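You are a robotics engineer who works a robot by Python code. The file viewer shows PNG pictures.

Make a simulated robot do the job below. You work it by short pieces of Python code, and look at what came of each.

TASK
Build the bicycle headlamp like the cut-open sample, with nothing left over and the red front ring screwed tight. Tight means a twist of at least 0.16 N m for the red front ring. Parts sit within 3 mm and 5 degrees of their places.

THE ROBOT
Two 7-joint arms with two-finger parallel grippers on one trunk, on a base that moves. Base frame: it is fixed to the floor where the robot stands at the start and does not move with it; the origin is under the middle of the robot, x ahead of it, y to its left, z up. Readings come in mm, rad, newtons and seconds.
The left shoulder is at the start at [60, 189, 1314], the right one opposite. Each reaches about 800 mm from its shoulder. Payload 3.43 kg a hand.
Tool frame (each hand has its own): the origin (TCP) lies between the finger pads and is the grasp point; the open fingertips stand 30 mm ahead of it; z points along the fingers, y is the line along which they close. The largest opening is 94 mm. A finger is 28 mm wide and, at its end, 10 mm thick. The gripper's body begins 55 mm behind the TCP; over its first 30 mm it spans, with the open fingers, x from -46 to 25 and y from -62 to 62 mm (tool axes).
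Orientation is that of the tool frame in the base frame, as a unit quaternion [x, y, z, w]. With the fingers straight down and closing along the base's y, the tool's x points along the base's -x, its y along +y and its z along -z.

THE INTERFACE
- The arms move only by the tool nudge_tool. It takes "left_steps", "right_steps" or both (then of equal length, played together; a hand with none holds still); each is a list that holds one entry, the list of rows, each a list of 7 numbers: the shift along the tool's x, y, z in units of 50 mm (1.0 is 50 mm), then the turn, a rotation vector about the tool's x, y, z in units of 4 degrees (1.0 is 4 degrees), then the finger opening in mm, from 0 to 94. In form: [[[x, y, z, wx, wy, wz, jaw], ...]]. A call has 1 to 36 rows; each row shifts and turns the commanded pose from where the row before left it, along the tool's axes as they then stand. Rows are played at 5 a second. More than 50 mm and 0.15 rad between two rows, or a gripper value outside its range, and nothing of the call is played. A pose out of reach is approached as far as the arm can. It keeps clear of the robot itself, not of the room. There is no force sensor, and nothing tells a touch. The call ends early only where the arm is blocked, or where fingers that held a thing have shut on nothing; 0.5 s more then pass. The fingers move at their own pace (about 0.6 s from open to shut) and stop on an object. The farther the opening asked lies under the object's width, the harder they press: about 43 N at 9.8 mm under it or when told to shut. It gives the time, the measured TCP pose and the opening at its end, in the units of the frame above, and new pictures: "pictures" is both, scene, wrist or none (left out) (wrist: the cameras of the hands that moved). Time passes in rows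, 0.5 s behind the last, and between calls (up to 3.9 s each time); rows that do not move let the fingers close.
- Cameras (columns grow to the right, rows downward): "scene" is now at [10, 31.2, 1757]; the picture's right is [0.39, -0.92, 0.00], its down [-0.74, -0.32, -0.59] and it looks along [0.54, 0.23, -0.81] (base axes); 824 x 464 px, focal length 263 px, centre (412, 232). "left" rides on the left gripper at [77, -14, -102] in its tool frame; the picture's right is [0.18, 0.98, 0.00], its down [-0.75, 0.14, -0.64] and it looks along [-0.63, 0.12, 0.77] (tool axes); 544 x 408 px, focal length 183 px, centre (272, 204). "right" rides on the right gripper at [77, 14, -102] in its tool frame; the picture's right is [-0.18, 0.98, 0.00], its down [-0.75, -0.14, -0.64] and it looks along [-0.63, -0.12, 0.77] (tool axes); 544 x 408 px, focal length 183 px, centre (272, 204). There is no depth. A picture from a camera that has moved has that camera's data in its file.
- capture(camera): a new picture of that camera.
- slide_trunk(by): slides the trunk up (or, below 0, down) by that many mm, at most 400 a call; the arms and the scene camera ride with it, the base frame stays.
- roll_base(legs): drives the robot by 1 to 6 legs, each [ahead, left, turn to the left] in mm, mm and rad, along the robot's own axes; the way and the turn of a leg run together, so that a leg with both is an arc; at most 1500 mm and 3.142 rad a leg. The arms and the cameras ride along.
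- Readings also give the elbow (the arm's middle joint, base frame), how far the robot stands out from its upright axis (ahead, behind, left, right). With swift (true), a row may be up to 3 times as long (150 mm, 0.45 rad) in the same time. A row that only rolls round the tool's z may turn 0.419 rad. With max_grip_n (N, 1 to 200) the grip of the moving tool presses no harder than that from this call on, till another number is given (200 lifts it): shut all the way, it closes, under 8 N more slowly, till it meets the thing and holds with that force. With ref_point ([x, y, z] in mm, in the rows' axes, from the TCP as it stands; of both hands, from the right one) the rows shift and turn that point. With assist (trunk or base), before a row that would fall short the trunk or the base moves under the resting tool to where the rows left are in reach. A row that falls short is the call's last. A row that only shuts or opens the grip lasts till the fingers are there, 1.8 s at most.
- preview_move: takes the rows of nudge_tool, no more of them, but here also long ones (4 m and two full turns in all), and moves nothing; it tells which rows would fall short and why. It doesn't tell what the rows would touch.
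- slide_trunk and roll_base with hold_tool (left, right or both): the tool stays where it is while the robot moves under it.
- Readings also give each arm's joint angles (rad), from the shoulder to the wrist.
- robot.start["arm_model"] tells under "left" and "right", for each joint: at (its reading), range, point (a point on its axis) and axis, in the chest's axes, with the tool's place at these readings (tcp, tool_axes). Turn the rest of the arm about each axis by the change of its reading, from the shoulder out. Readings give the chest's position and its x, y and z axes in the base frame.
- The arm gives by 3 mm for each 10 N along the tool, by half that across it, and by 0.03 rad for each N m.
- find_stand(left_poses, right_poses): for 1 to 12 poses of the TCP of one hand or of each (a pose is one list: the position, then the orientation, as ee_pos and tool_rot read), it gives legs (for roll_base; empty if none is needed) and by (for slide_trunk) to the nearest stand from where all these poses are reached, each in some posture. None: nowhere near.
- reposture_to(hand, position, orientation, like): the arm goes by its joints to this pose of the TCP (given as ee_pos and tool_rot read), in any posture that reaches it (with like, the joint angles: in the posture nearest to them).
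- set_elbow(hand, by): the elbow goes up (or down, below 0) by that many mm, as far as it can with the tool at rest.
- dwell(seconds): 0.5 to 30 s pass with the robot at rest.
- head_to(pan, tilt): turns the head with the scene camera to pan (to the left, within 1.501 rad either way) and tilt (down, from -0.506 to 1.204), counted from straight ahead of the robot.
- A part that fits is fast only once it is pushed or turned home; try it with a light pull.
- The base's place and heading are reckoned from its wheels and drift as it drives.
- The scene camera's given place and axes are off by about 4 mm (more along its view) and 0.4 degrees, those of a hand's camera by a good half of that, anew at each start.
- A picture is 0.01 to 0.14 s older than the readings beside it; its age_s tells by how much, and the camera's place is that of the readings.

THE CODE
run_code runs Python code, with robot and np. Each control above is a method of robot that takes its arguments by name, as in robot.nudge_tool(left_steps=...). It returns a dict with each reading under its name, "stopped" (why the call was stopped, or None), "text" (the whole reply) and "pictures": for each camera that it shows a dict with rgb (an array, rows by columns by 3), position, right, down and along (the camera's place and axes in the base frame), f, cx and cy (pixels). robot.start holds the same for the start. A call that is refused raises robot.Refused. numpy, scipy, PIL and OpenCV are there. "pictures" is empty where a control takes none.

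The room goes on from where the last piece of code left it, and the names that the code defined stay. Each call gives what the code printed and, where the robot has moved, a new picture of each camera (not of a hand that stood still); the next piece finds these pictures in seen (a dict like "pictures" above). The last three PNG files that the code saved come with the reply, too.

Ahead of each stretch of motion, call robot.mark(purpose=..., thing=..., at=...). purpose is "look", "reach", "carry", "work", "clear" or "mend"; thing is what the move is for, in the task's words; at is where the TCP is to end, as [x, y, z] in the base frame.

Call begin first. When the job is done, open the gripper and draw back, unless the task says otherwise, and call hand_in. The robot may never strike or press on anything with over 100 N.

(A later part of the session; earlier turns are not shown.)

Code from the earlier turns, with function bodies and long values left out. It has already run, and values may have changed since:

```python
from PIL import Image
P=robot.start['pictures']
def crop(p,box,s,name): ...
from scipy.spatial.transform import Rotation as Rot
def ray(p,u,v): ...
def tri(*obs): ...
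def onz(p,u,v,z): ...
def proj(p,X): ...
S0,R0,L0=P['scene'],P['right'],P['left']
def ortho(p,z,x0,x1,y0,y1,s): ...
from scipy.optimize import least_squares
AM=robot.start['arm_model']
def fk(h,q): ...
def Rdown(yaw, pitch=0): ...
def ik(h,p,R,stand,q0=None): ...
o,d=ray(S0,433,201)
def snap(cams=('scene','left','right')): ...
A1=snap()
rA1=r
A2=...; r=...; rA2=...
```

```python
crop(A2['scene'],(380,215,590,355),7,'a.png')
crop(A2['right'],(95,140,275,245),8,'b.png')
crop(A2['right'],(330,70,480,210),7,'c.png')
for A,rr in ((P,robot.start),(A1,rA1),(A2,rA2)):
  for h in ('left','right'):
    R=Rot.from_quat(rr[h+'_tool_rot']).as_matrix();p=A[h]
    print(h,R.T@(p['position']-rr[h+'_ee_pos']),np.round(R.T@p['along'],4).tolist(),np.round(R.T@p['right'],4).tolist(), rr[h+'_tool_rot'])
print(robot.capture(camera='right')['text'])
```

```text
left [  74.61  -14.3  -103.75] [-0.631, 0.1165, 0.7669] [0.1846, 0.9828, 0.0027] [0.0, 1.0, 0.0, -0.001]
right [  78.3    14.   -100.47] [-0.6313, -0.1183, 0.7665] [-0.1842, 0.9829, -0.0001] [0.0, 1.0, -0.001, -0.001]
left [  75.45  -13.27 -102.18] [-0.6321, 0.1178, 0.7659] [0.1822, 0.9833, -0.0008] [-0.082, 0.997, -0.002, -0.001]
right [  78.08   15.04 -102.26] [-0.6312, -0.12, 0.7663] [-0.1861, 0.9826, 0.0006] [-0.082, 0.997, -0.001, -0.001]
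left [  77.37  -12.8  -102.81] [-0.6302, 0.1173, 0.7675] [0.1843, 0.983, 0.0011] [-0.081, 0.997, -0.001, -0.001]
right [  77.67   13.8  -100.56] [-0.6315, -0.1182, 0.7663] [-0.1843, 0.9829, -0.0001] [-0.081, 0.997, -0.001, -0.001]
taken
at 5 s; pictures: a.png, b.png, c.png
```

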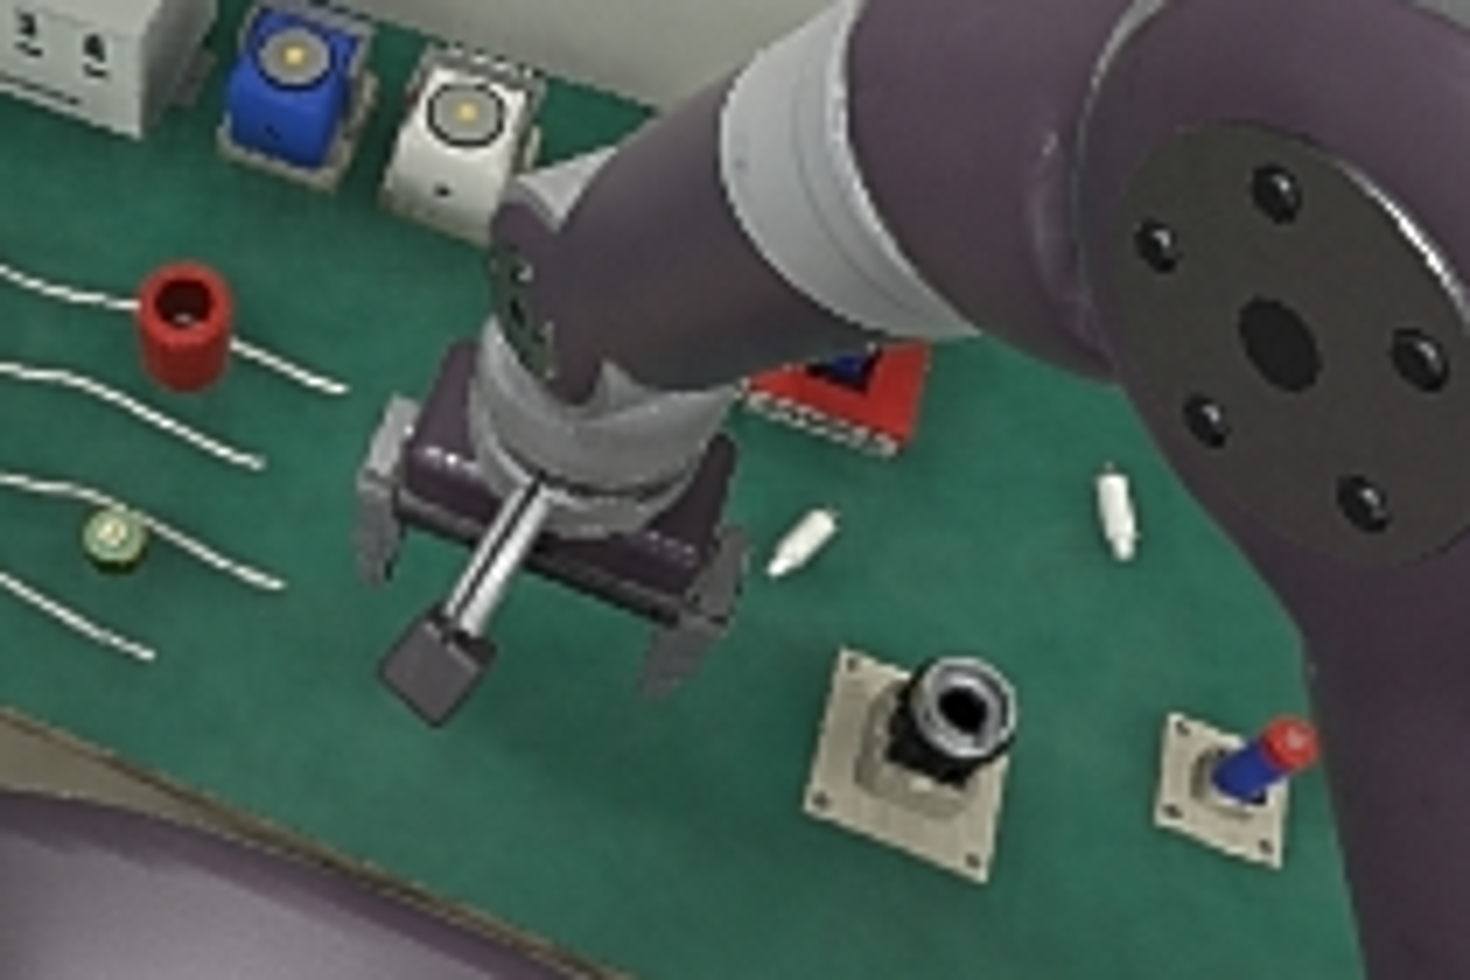

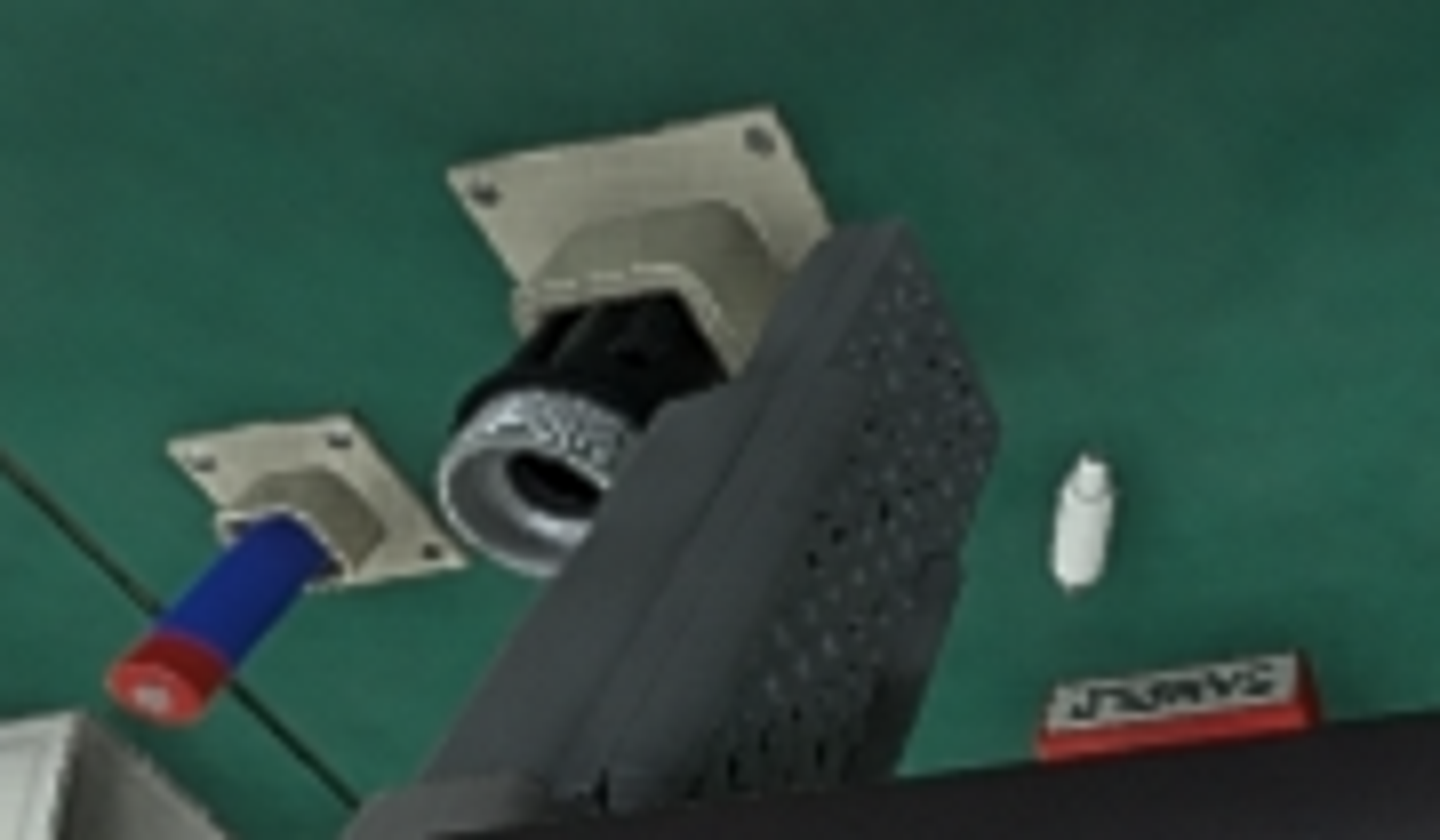

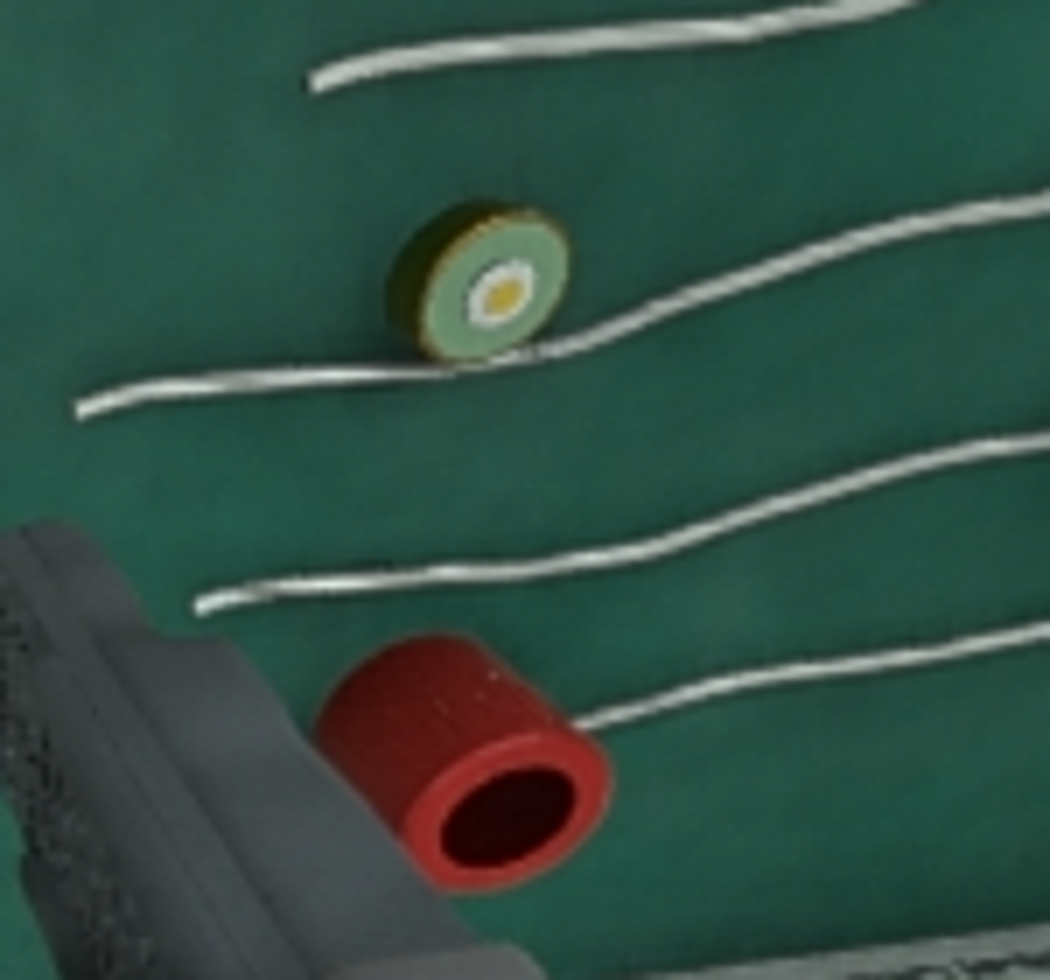

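```python
for c in ('scene','left','right'):
    for A in (A1,A2): print(c,A[c]['position'],A[c]['along'].tolist(),A[c]['right'].tolist())
S,R_,L=A2['scene'],A2['right'],A2['left']
print('led',tri((S,380+114/7,215+533/7),(R_,330+503/7,70+295/7),(L,121,83.5)))
print('ring',tri((S,380+185/7,215+301/7),(R_,330+508/7,70+815/7),(L,144,184)))
print('cell',tri((S,380+1295/7,215+740/7),(R_,95+152/8,140+697/8)))
print('body',tri((S,380+965/7,215+707/7),(R_,95+527/8,140+510/8)))
print('screws',tri((S,380+820/7,215+800/7),(R_,95+760/8,140+140/8)),tri((S,380+973/7,215+860/7),(R_,95+485/8,140+192/8)))
crop(A2['left'],(10,40,210,280),5,'a.png')
crop(A1['right'],(130,110,390,250),6,'b.png')
crop(A1['scene'],(380,215,590,355),7,'c.png')
```

```text
scene [ 218.8  266.1 1757. ] [0.4988, 0.3157, -0.8072] [0.5358, -0.8443, 0.0009]
scene [ 218.2  265.2 1607.3] [0.499, 0.316, -0.8069] [0.5358, -0.8444, 0.0007]
left [ 406.9  630.3 1196.8] [0.6031, 0.2163, -0.7678] [-0.3404, 0.9403, -0.0025]
left [ 406.1  630.1 1047.9] [0.6016, 0.2158, -0.7691] [-0.3406, 0.9403, -0.0025]
right [ 412.6  310.1 1237.9] [0.6409, -0.0169, -0.7674] [0.0231, 0.9998, -0.0028]
right [ 411.9  309.7 1087.3] [0.6409, -0.0164, -0.7674] [0.0232, 0.9998, -0.0021]
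led (array([482.42, 488.3 , 815.93]), [3.4, 4.1, 3.0])
ring (array([586.73, 518.15, 845.43]), [3.3, 4.6, 2.7])
cell (array([642.27,  29.13, 869.79]), [1.9, 1.9])
body (array([576.15, 147.57, 887.86]), [1.4, 1.4])
screws (array([541.79, 174.16, 813.96]), [1.7, 1.7]) (array([554.  , 111.17, 810.48]), [1.9, 1.9])
at 5 s; pictures: a.png, b.png, c.png
```

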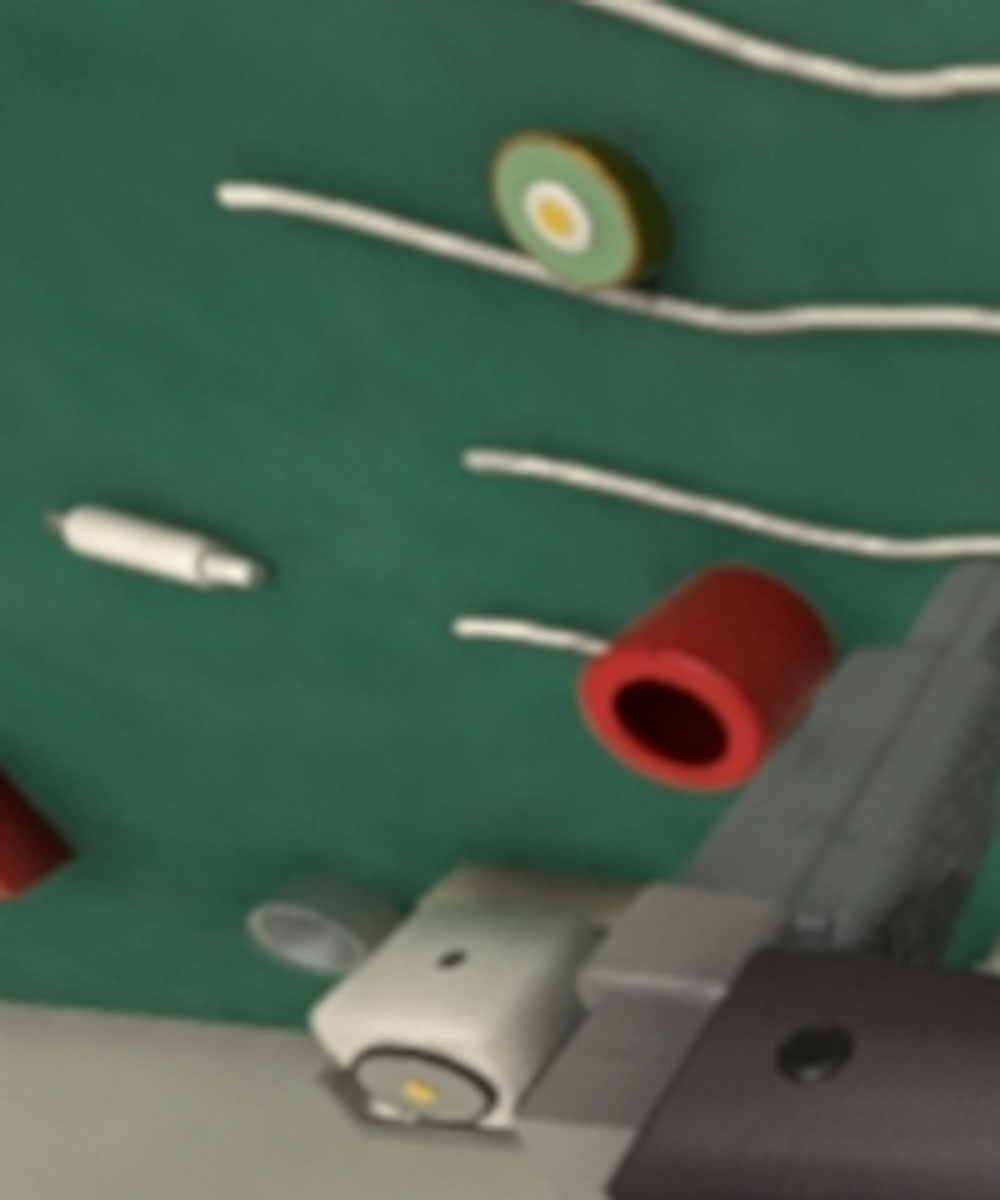

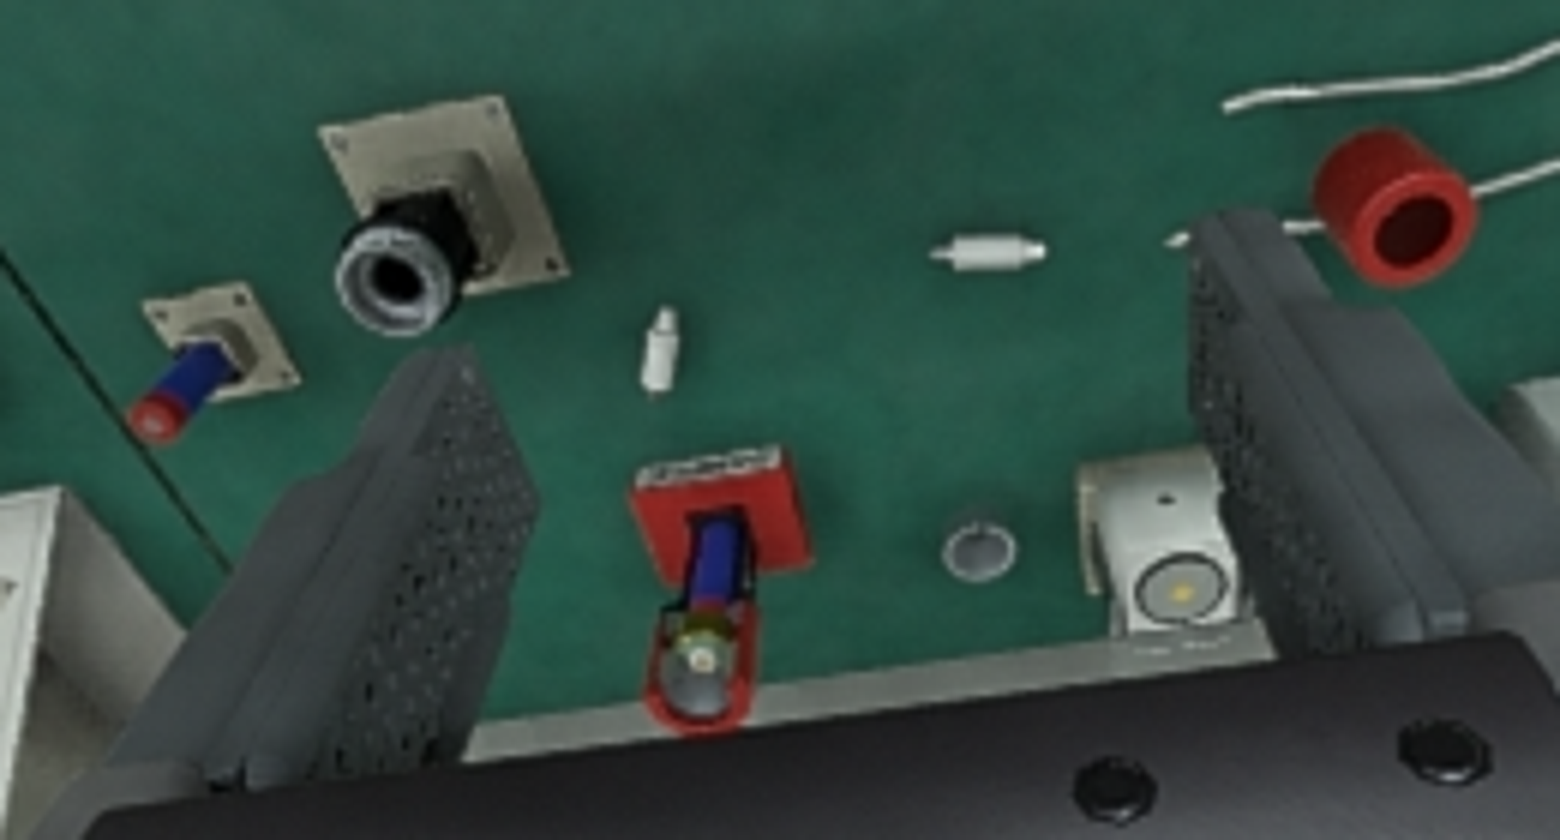

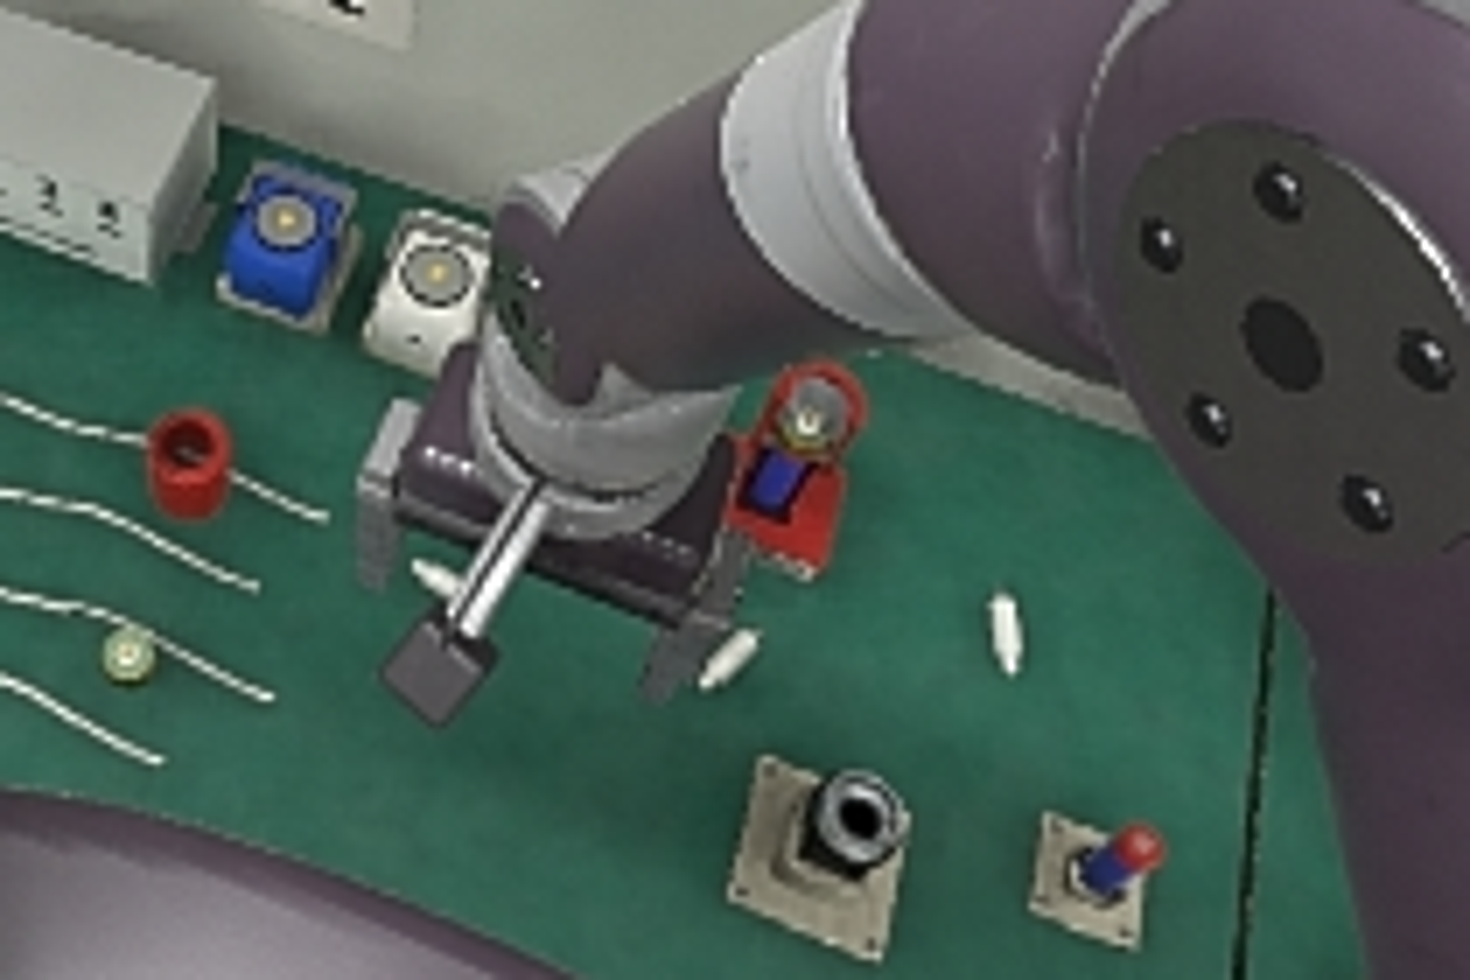

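```python
print('sample led',tri((A1['scene'],380+806/7,215+421/7),(A1['right'],130+703/6,110+657/6)))
print('refl',tri((A2['left'],10+305/5,40+940/5),(A1['right'],130+980/6,110+550/6)))
print('body',tri((A1['scene'],380+856/7,215+818/7),(A1['right'],130+390/6,110+289/6),(S,380+965/7,215+707/7),(R_,95+527/8,140+510/8)))
print('cell',tri((A1['scene'],380+1139/7,215+846/7),(A1['right'],130+152/6,110+423/6),(S,380+1295/7,215+740/7),(R_,95+152/8,140+697/8)))
crop(A1['right'],(220,175,310,240),14,'a.png')
crop(A1['right'],(100,30,544,260),3.5,'b.png')
crop(A1['left'],(0,30,480,260),3.3,'c.png')
```

```text
sample led (array([737.68, 242.25, 910.78]), [3.6, 3.6])
refl (array([761.35, 366.37, 817.09]), [4.2, 4.2])
body (array([575.84, 148.32, 889.57]), [1.2, 1.8, 0.8, 2.1])
cell (array([640.29,  30.78, 872.5 ]), [1.6, 1.8, 2.0, 2.1])
at 5 s; pictures: a.png, b.png, c.png
```

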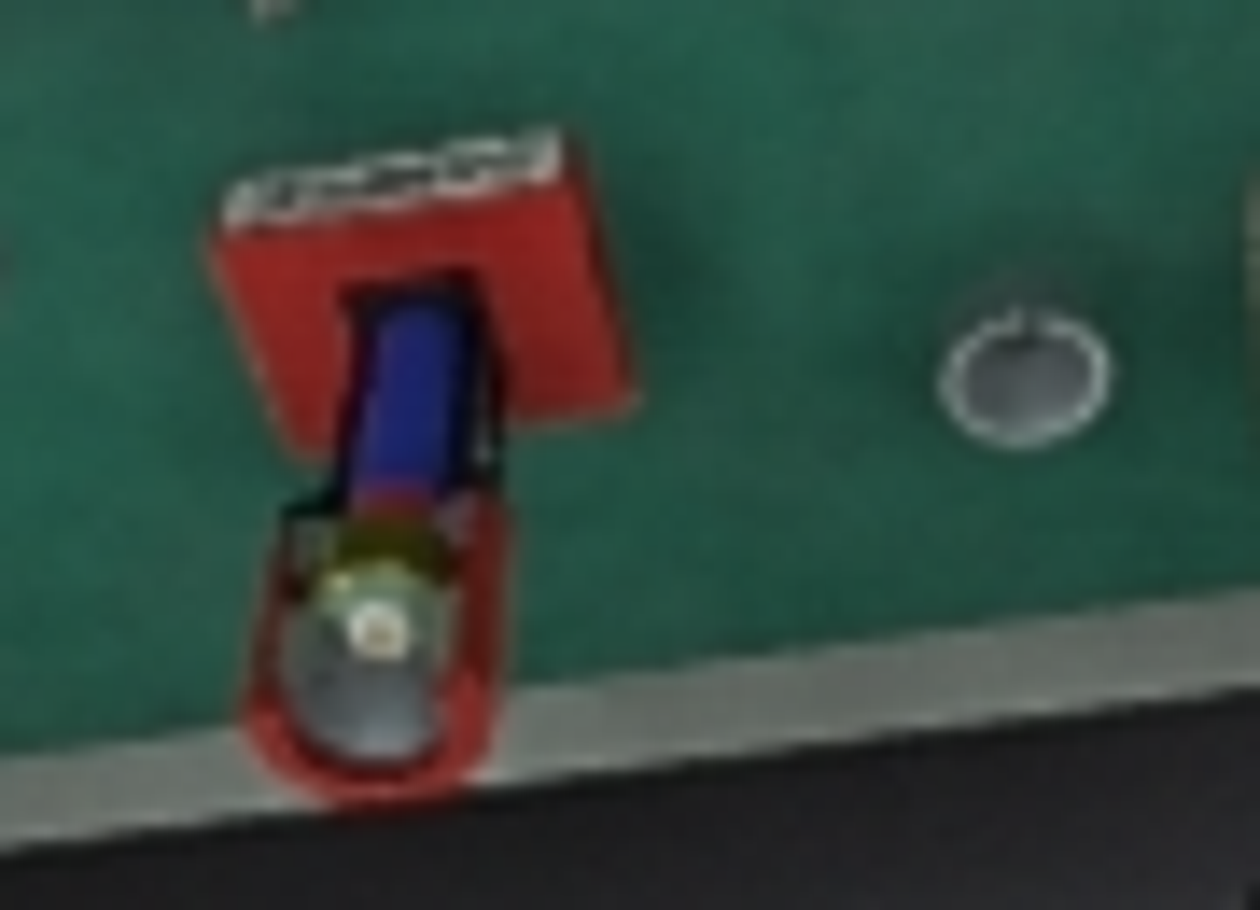

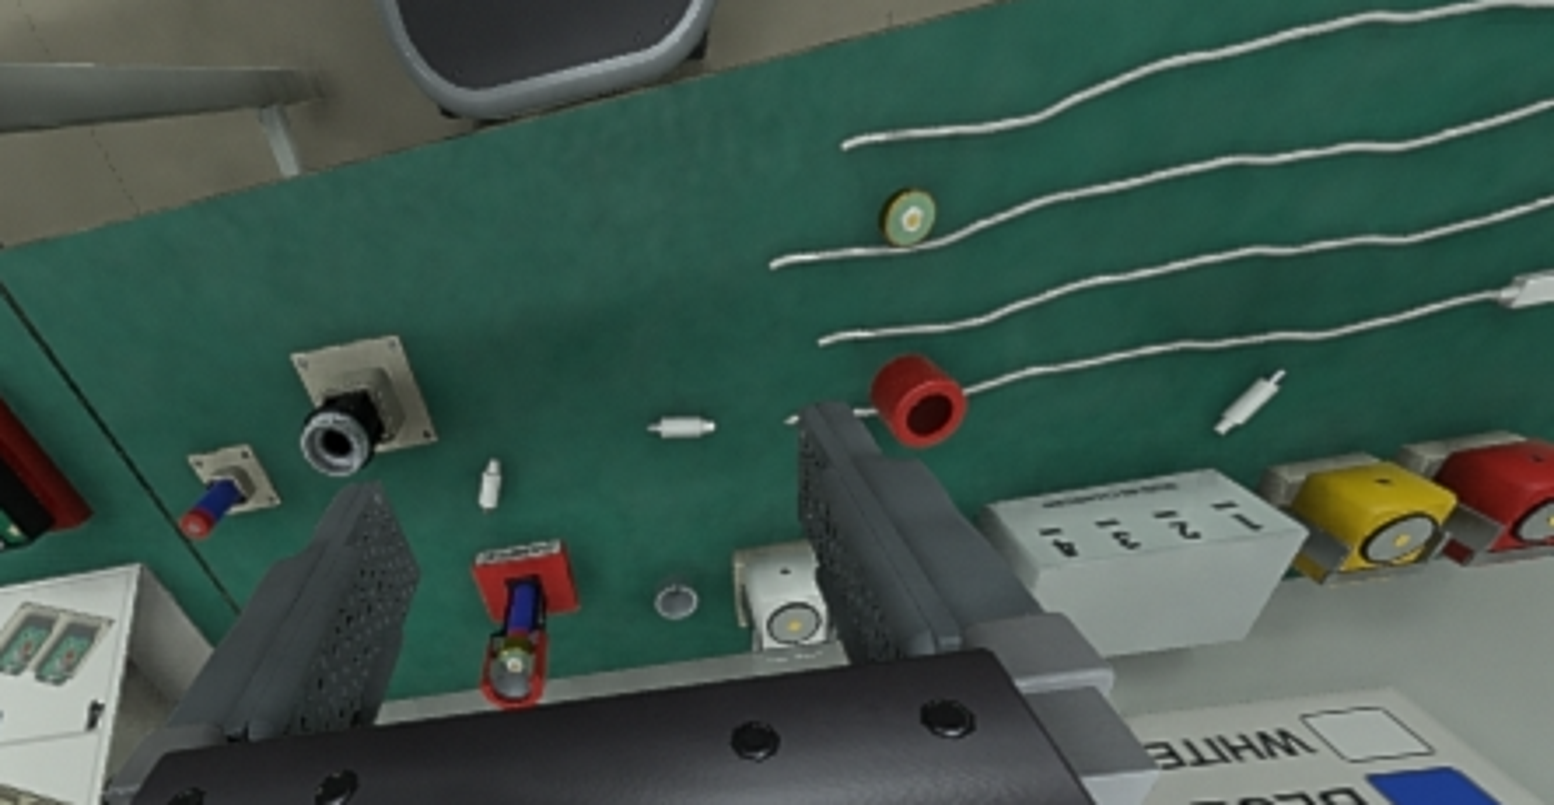

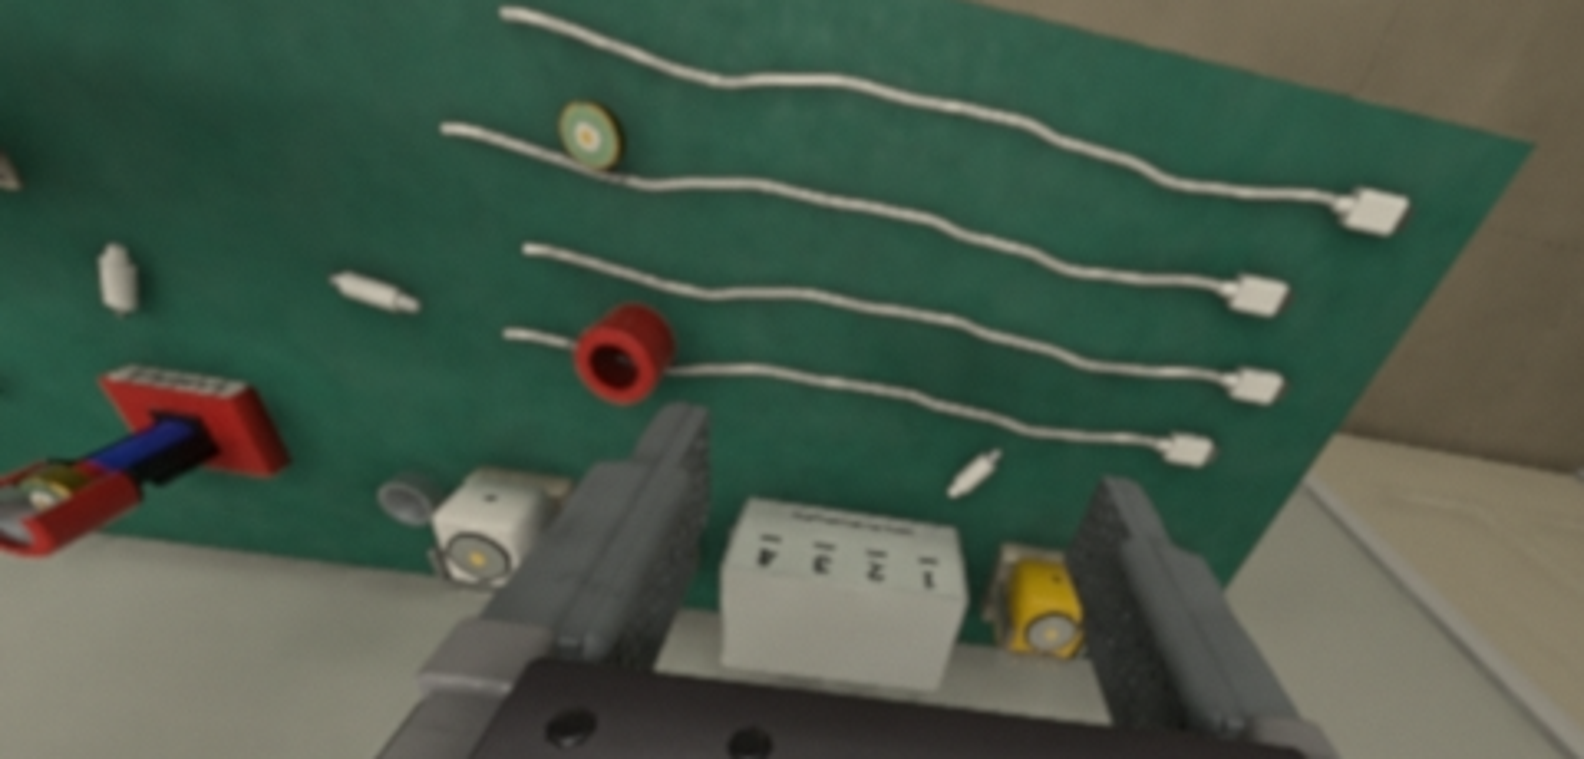

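```python
from scipy.spatial.transform import Slerp
from scipy.interpolate import PchipInterpolator
def camR(p):
    M=np.stack([p['right'],p['down'],p['along']],1);u,s,vt=np.linalg.svd(M);return u@vt
MOUNT={}
for h,s in (('left',-1),('right',1)):
    al=np.array([-.6312,-s*.1182,.7666]);rt=np.array([-s*.184,.9829,0]);dn=np.cross(al,rt)
    MOUNT[h]=(np.array([77,s*14.2,-102.]),camR(dict(right=rt,down=dn,along=al)))
def toolfromcam(h,p):
    R=camR(p)@MOUNT[h][1].T;return p['position']-R@MOUNT[h][0],R
def toolcam(h,p=None):
    t,R=MOUNT[h];return dict(position=t,right=R[:,0],down=R[:,1],along=R[:,2],f=182.8,cx=272,cy=204,rgb=None if p is None else p['rgb'])
def eul(R): return Rot.from_matrix(R@Rdown(0).T).as_euler('ZYX',degrees=True)
CMD={};JAW={'left':94,'right':94}
for h in ('left','right'):
    p1,R1=toolfromcam(h,A1[h]);p2,R2=toolfromcam(h,A2[h]);print(h,p1,p2,eul(R1),eul(R2))
    CMD[h]=((p1-[0,0,150]+p2)/2,Rot.from_matrix([R1,R2]).mean().as_matrix())
def path(h,wps,speed=220.,wspeed=.6,n=None):
    """wps: list of (pos,R or None,jaw or None); smooth curve through them, eased at both ends"""
    p0,R0=CMD[h];ps=[p0];Rs=[R0];js=[JAW[h]]
    for p,R,j in wps:
        ps.append(np.array(p,float));Rs.append(Rs[-1] if R is None else R);js.append(js[-1] if j is None else j)
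    d=[max(np.linalg.norm(ps[i+1]-ps[i])/speed,Rot.from_matrix(Rs[i].T@Rs[i+1]).magnitude()/wspeed,1e-3) for i in range(len(wps))]
    T=np.r_[0,np.cumsum(d)]
    if n is None: n=int(np.ceil(T[-1]*5))+1
    w=np.ones(n)
    if n>=3: w[0]=w[-1]=.5
    s=np.minimum(np.cumsum(w)/w.sum()*T[-1],T[-1])
    Pp=PchipInterpolator(T,np.array(ps))(s);RR=Slerp(T,Rot.from_matrix(Rs))(s).as_matrix();J=np.interp(s,T,js)
    return list(zip(Pp,RR,J))
def torows(h,poses):
    p,R=CMD[h];rows=[]
    for p2,R2,j in poses:
        rows.append([float(x) for x in np.r_[R.T@(p2-p)/50,Rot.from_matrix(R.T@R2).as_rotvec(degrees=True)/4,np.clip(j,0,94)]]);p,R=p2,R2
    return rows
HIST=[]
def play(pics='none',**kw):
    plans={h:kw.pop(h) for h in ('left','right') if h in kw}
    n=max(len(v) for v in plans.values())
    for h in plans: plans[h]=plans[h]+[plans[h][-1]]*(n-len(plans[h]))
    r=robot.nudge_tool(pictures=pics,**{h+'_steps':[torows(h,v)] for h,v in plans.items()},**kw)
    for h,v in plans.items():
        CMD[h]=(np.array(v[-1][0]),v[-1][1]);JAW[h]=float(v[-1][2])
        print(h,'cmd',CMD[h][0],eul(CMD[h][1]),'| read',r[h+'_ee_pos'],eul(Rot.from_quat(r[h+'_tool_rot']).as_matrix()),'jaw',r[h+'_gripper_width'],'q',r[h+'_joint angles'])
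    if r['stopped']: print('STOPPED',r['stopped'],r['text'])
    else: print(r['text'].splitlines()[0],'|',r['text'].splitlines()[-1])
    HIST.append((dict(CMD),r));return r
V={'A1':A1,'A2':A2}
def view(name,cams=('scene','left','right')):
    V[name]=snap(cams);V[name]['cmd']=dict(CMD)
    for h in ('left','right'):
        if h in cams:
            p,R=toolfromcam(h,V[name][h]);print(' ',h,'cam-derived minus cmd',p-CMD[h][0],Rot.from_matrix(R@CMD[h][1].T).as_rotvec(degrees=True))
    return V[name]
YAW=9.4
robot.mark(purpose="reach",thing="cell of the bicycle headlamp",at=[642,29,892])
play(right=path('right',[([572,158,965],Rdown(YAW),70)]))
v=view('B')
crop(v['right'],(150,100,370,250),6,'a.png')
```

```text
left [ 480.5   656.45 1094.65] [479.5  656.18 945.59] [ 9.3   0.08 -0.16] [ 9.31  0.19 -0.18]
right [ 490.74  308.23 1135.79] [490.04 307.89 985.2 ] [ 9.28  0.11 -0.14] [ 9.27  0.1  -0.1 ]
right cmd [572. 158. 965.] [9.4 0.  0. ] | read [574.6, 156.1, 964.5] [9.4  0.2  0.36] jaw 70.0 q [-0.183, 0.265, 0.431, 2.128, 0.024, 0.318, 0.161]
time_s: 6.6 | head pan, tilt: [0.403, 0.937]
  left cam-derived minus cmd [ 0.92 -0.58  1.25] [ 0.1  -0.04  0.11]
  right cam-derived minus cmd [ 2.04 -1.96  0.26] [ 0.25  0.25 -0.06]
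at 7 s; pictures: scene, right, a.png
```

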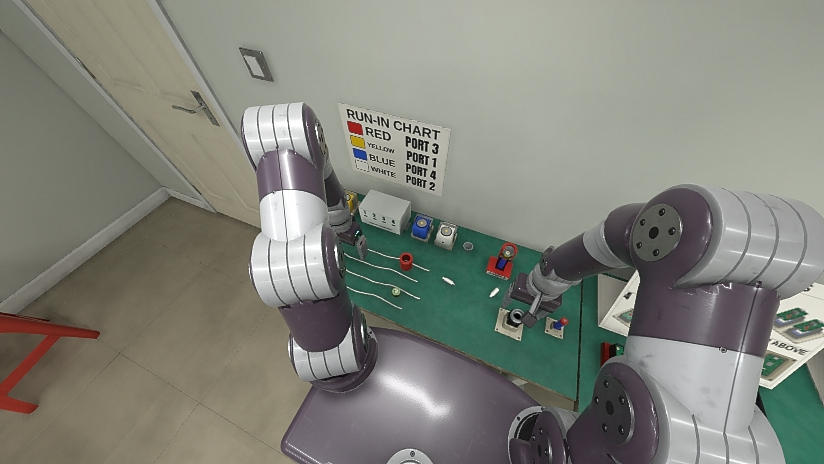

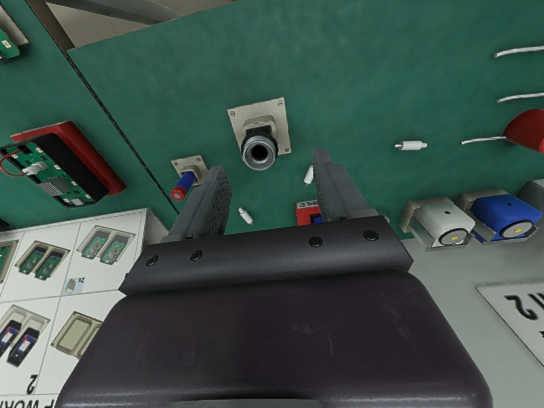

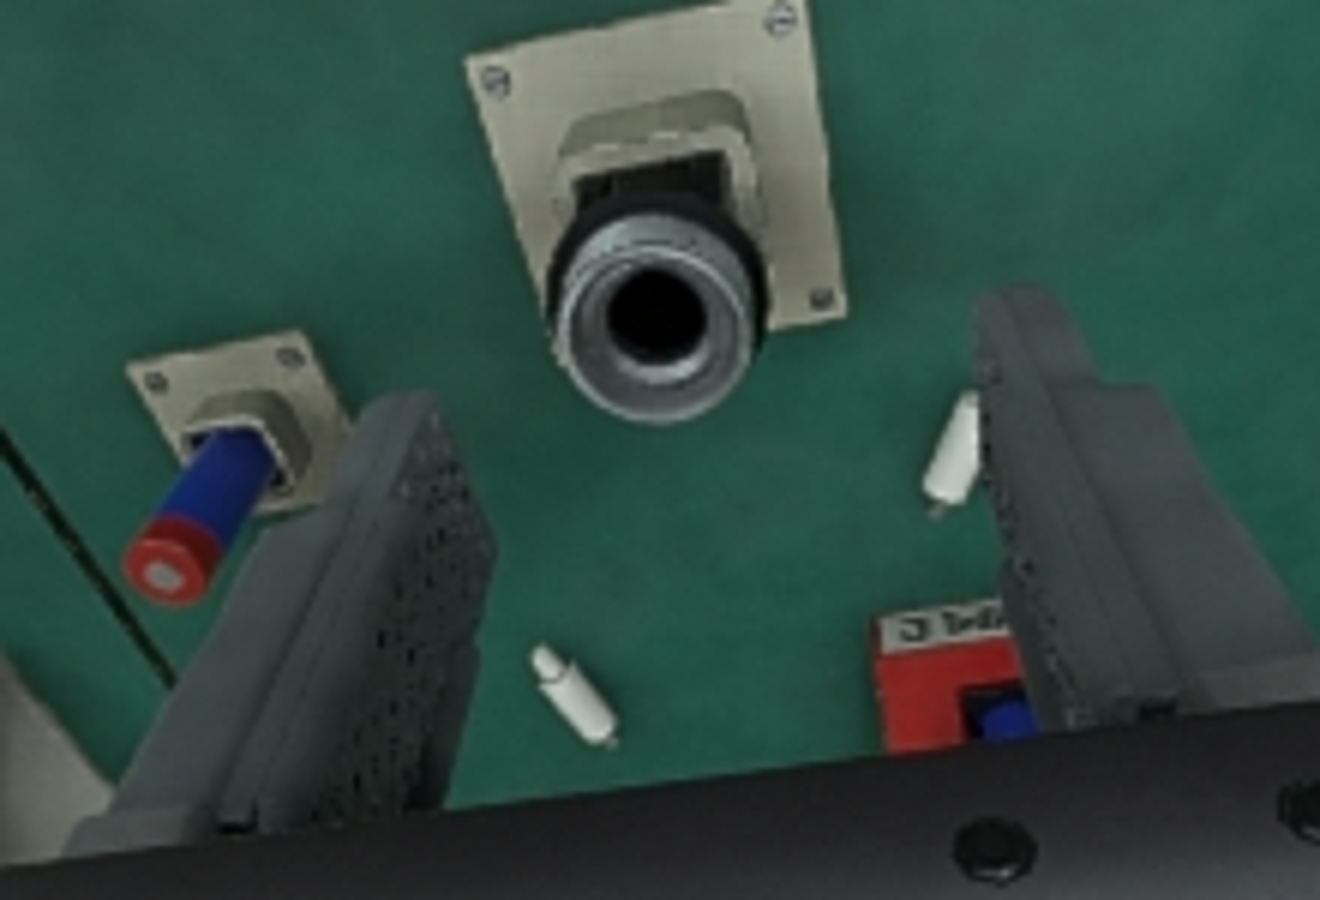

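```python
import cv2
from PIL import ImageDraw
def show(p,box,s,name,curves=(),pts=(),gain=1.0,gamma=1.0):
    a=np.clip((p['rgb']/255.*gain)**gamma*255,0,255).astype(np.uint8)
    im=Image.fromarray(a).crop(box);im=im.resize((int(im.width*s),int(im.height*s)),Image.BICUBIC);d=ImageDraw.Draw(im)
    cols=['yellow','cyan','magenta','lime','orange','white']
    for i,c in enumerate(curves):
        uv=(proj(p,c)-box[:2])*s
        for u,v in uv: d.ellipse([u-1,v-1,u+1,v+1],fill=cols[i%6])
    for i,c in enumerate(pts):
        for u,v in (np.array(c).reshape(-1,2)-box[:2])*s: d.ellipse([u-1.5,v-1.5,u+1.5,v+1.5],fill='red' if i%2==0 else 'white')
    if name: im.save(name)
    return im
def seg(*P_,n=15): return np.concatenate([np.linspace(a,b,n) for a,b in zip(P_[:-1],P_[1:])])
def finger(y):
    s=np.sign(y);return seg([14,y,0],[14,y,30],[-14,y,30],[-14,y,0],[-14,y,30],[-14,y+10*s,30],[14,y+10*s,30],[14,y,30])
show(toolcam('right',V['B']['right']),(180,135,360,235),8,'a.png',[finger(35),finger(-35)],gain=1.6)
show(toolcam('right',A2['right']),(180,135,360,235),8,'b.png',[finger(46.9),finger(-46.9)],gain=1.6)
show(toolcam('left',A1['left']),(180,135,360,235),8,'c.png',[finger(47),finger(-47)],gain=1.6)
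```

```text
at 7 s; pictures: a.png, b.png, c.png
```

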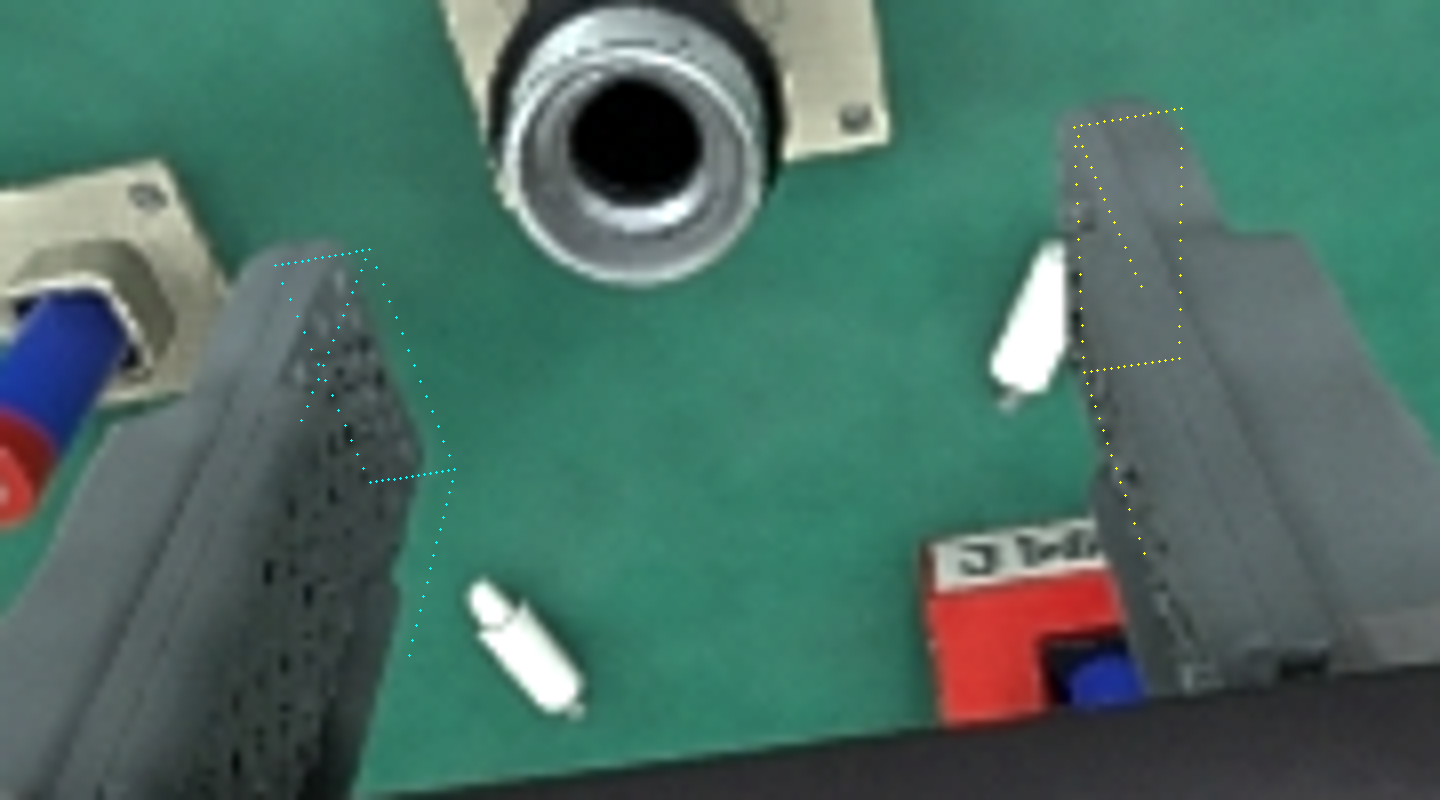

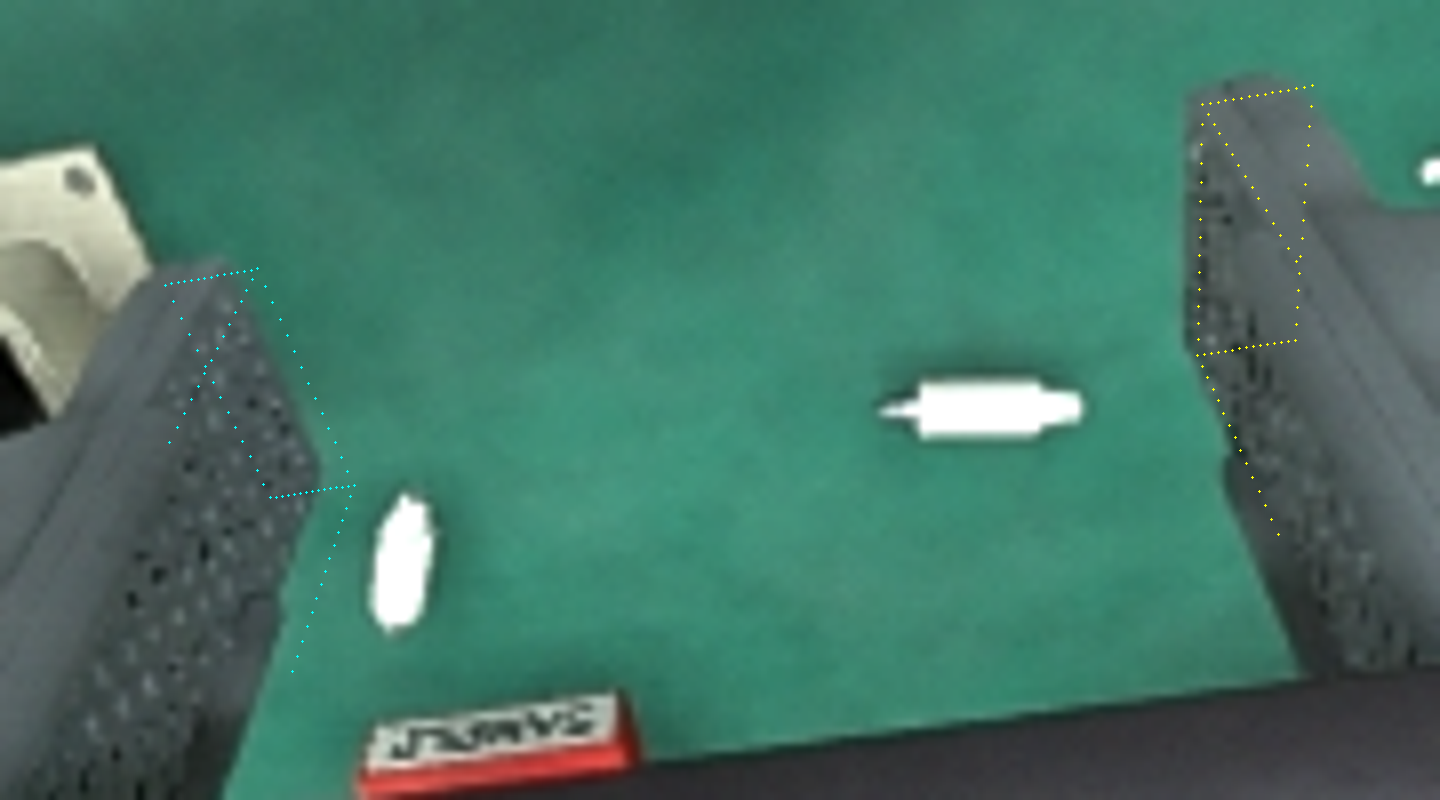

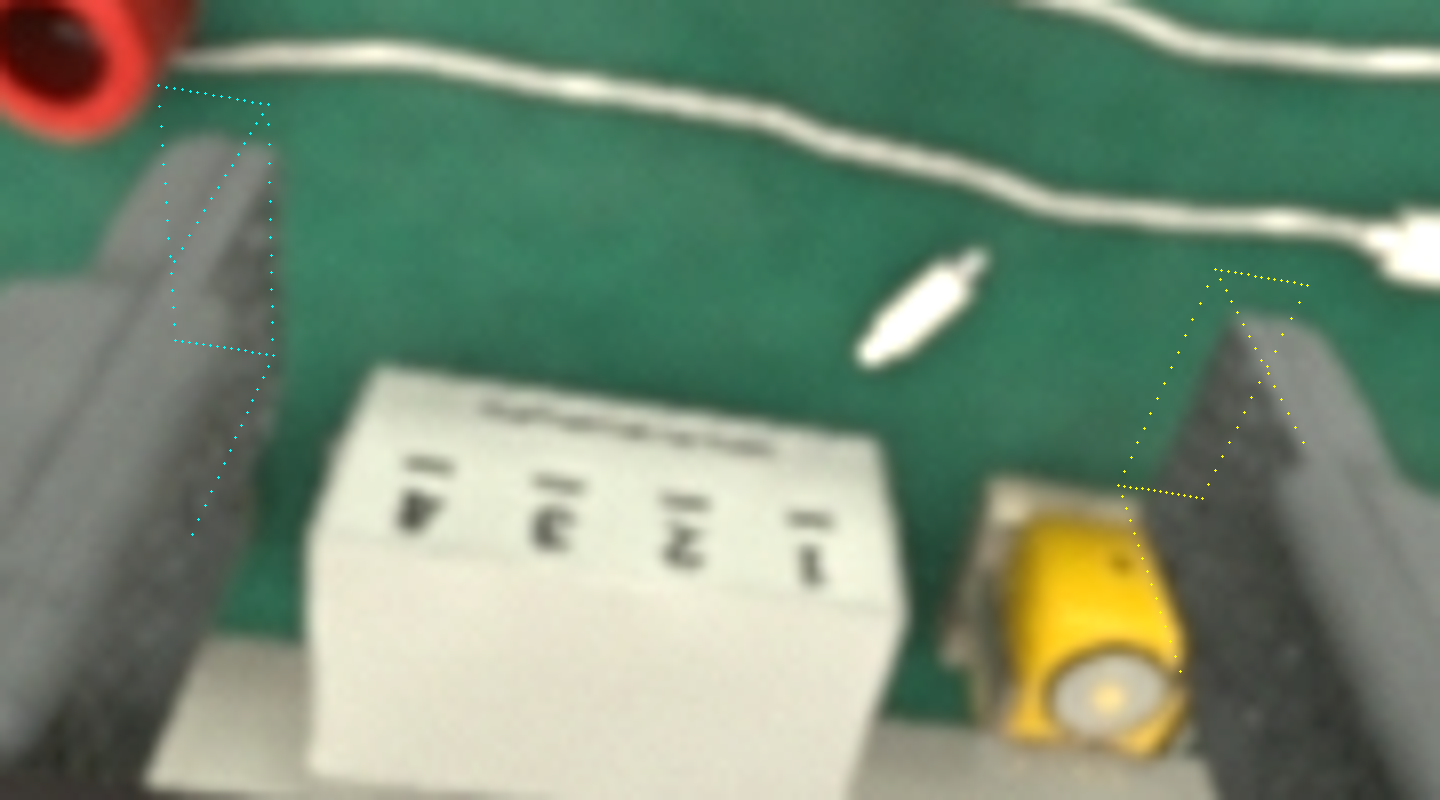

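```python
def chan(p,kind):
    a=p['rgb'].astype(np.float32);R,G,B=a[...,0],a[...,1],a[...,2];Y=.3*R+.59*G+.11*B
    return dict(white=np.minimum(R,B),yellow=R-B,screw=-Y-2*(R-B),nub=np.minimum(R,np.minimum(G,B)),Y=Y,dark=-Y,red=(R-G)/(R+G+20)*200,blue=(B-G)/(B+G+20)*200,R=R,G=G,RG=R-G)[kind]
def patch(p,X,half,res=.25,kind=None):
    g=np.arange(-half,half+res/2,res);xx,yy=np.meshgrid(g,g,indexing='ij')
    W=np.stack([X[0]+xx,X[1]+yy,np.full_like(xx,X[2])],-1);uv=proj(p,W).astype(np.float32)
    return cv2.remap(p['rgb'] if kind is None else chan(p,kind),uv[...,0]-.5,uv[...,1]-.5,cv2.INTER_CUBIC),W,np.hypot(xx,yy)
def blob(p,uv,z,rad,kind):
    X=onz(p,*uv,z)
    for it in range(8):
        a,W,rr=patch(p,X,rad,rad/20,kind);bg=np.median(a[(rr>.85*rad)&(rr<rad)]);mx=a[rr<.8*rad].max()
        w=np.clip((a-bg)/(mx-bg+1e-6)-.25,0,.4)*(rr<rad)
        X=(W*w[...,None]).sum((0,1))/w.sum()
    return proj(p,X)
Br=V['B']['right']
LM={}
def addlm(n,p,uv,z,rad,kind): LM[n]=dict(X=onz(p,*uv,z),rad=rad,kind=kind)
addlm('s1',Br,(150+496/6,100+80/6),808,5,'screw');addlm('s2',Br,(150+781/6,100+18/6),808,5,'screw');addlm('s3',Br,(150+821/6,100+298/6),808,5,'screw')
addlm('t1',Br,(150+156/6,100+382/6),808,5,'screw');addlm('t2',Br,(150+290/6,100+357/6),808,5,'screw');addlm('t3',R_,(95+431/8,140+551/8),808,5,'screw')
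addlm('nub',Br,(150+162/6,100+575/6),871,7,'nub')
addlm('p1',Br,(411,145.5),808,30,'white');addlm('p2',R_,(230.5,206),808,30,'white');addlm('p3',Br,(246,216),808,30,'white');addlm('p4',L,(303,216.5),808,26,'white')
addlm('led',R_,(330+503/7,70+295/7),816,7,'yellow')
addlm('wl',Br,(456.5,239),855,10,'yellow');addlm('bl',Br,(518,231),855,10,'yellow')
def tiles(views,names,cams=None,half=10,s=5,obs=None,fn='a.png'):
    W=2*half*s;im=Image.new('RGB',(W*len(names),W*len(views)))
    for i,(vn,c) in enumerate(views):
        p=V[vn][c] if cams is None else cams[vn,c]
        for j,n in enumerate(names):
            uv=proj(p,LM[n]['X'])
            if not(0<uv[0]<2*p['cx'] and 0<uv[1]<2*p['cy']): continue
            b=blob(p,uv,LM[n]['X'][2],LM[n]['rad'],LM[n]['kind'])
            if not np.isfinite(b).all(): continue
            CAND[vn,c,n]=b
            u,v=int(uv[0]),int(uv[1]);t=show(p,(u-half,v-half,u+half,v+half),s,None,pts=[b]);ImageDraw.Draw(t).text((1,1),f'{vn}{c[0]} {n}',fill='yellow');im.paste(t,(j*W,i*W))
    im.save(fn)
CAND={}
import warnings;warnings.filterwarnings('ignore')
tiles([('A1','right'),('A2','right'),('B','right'),('A1','left'),('A2','left'),('A1','scene'),('B','scene')],list(LM))
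show(Br,(135,220,395,280),6,'b.png',gamma=.6);show(L,(155,235,415,295),6,'c.png',gamma=.6)
```

```text
at 7 s; pictures: a.png, b.png, c.png
```

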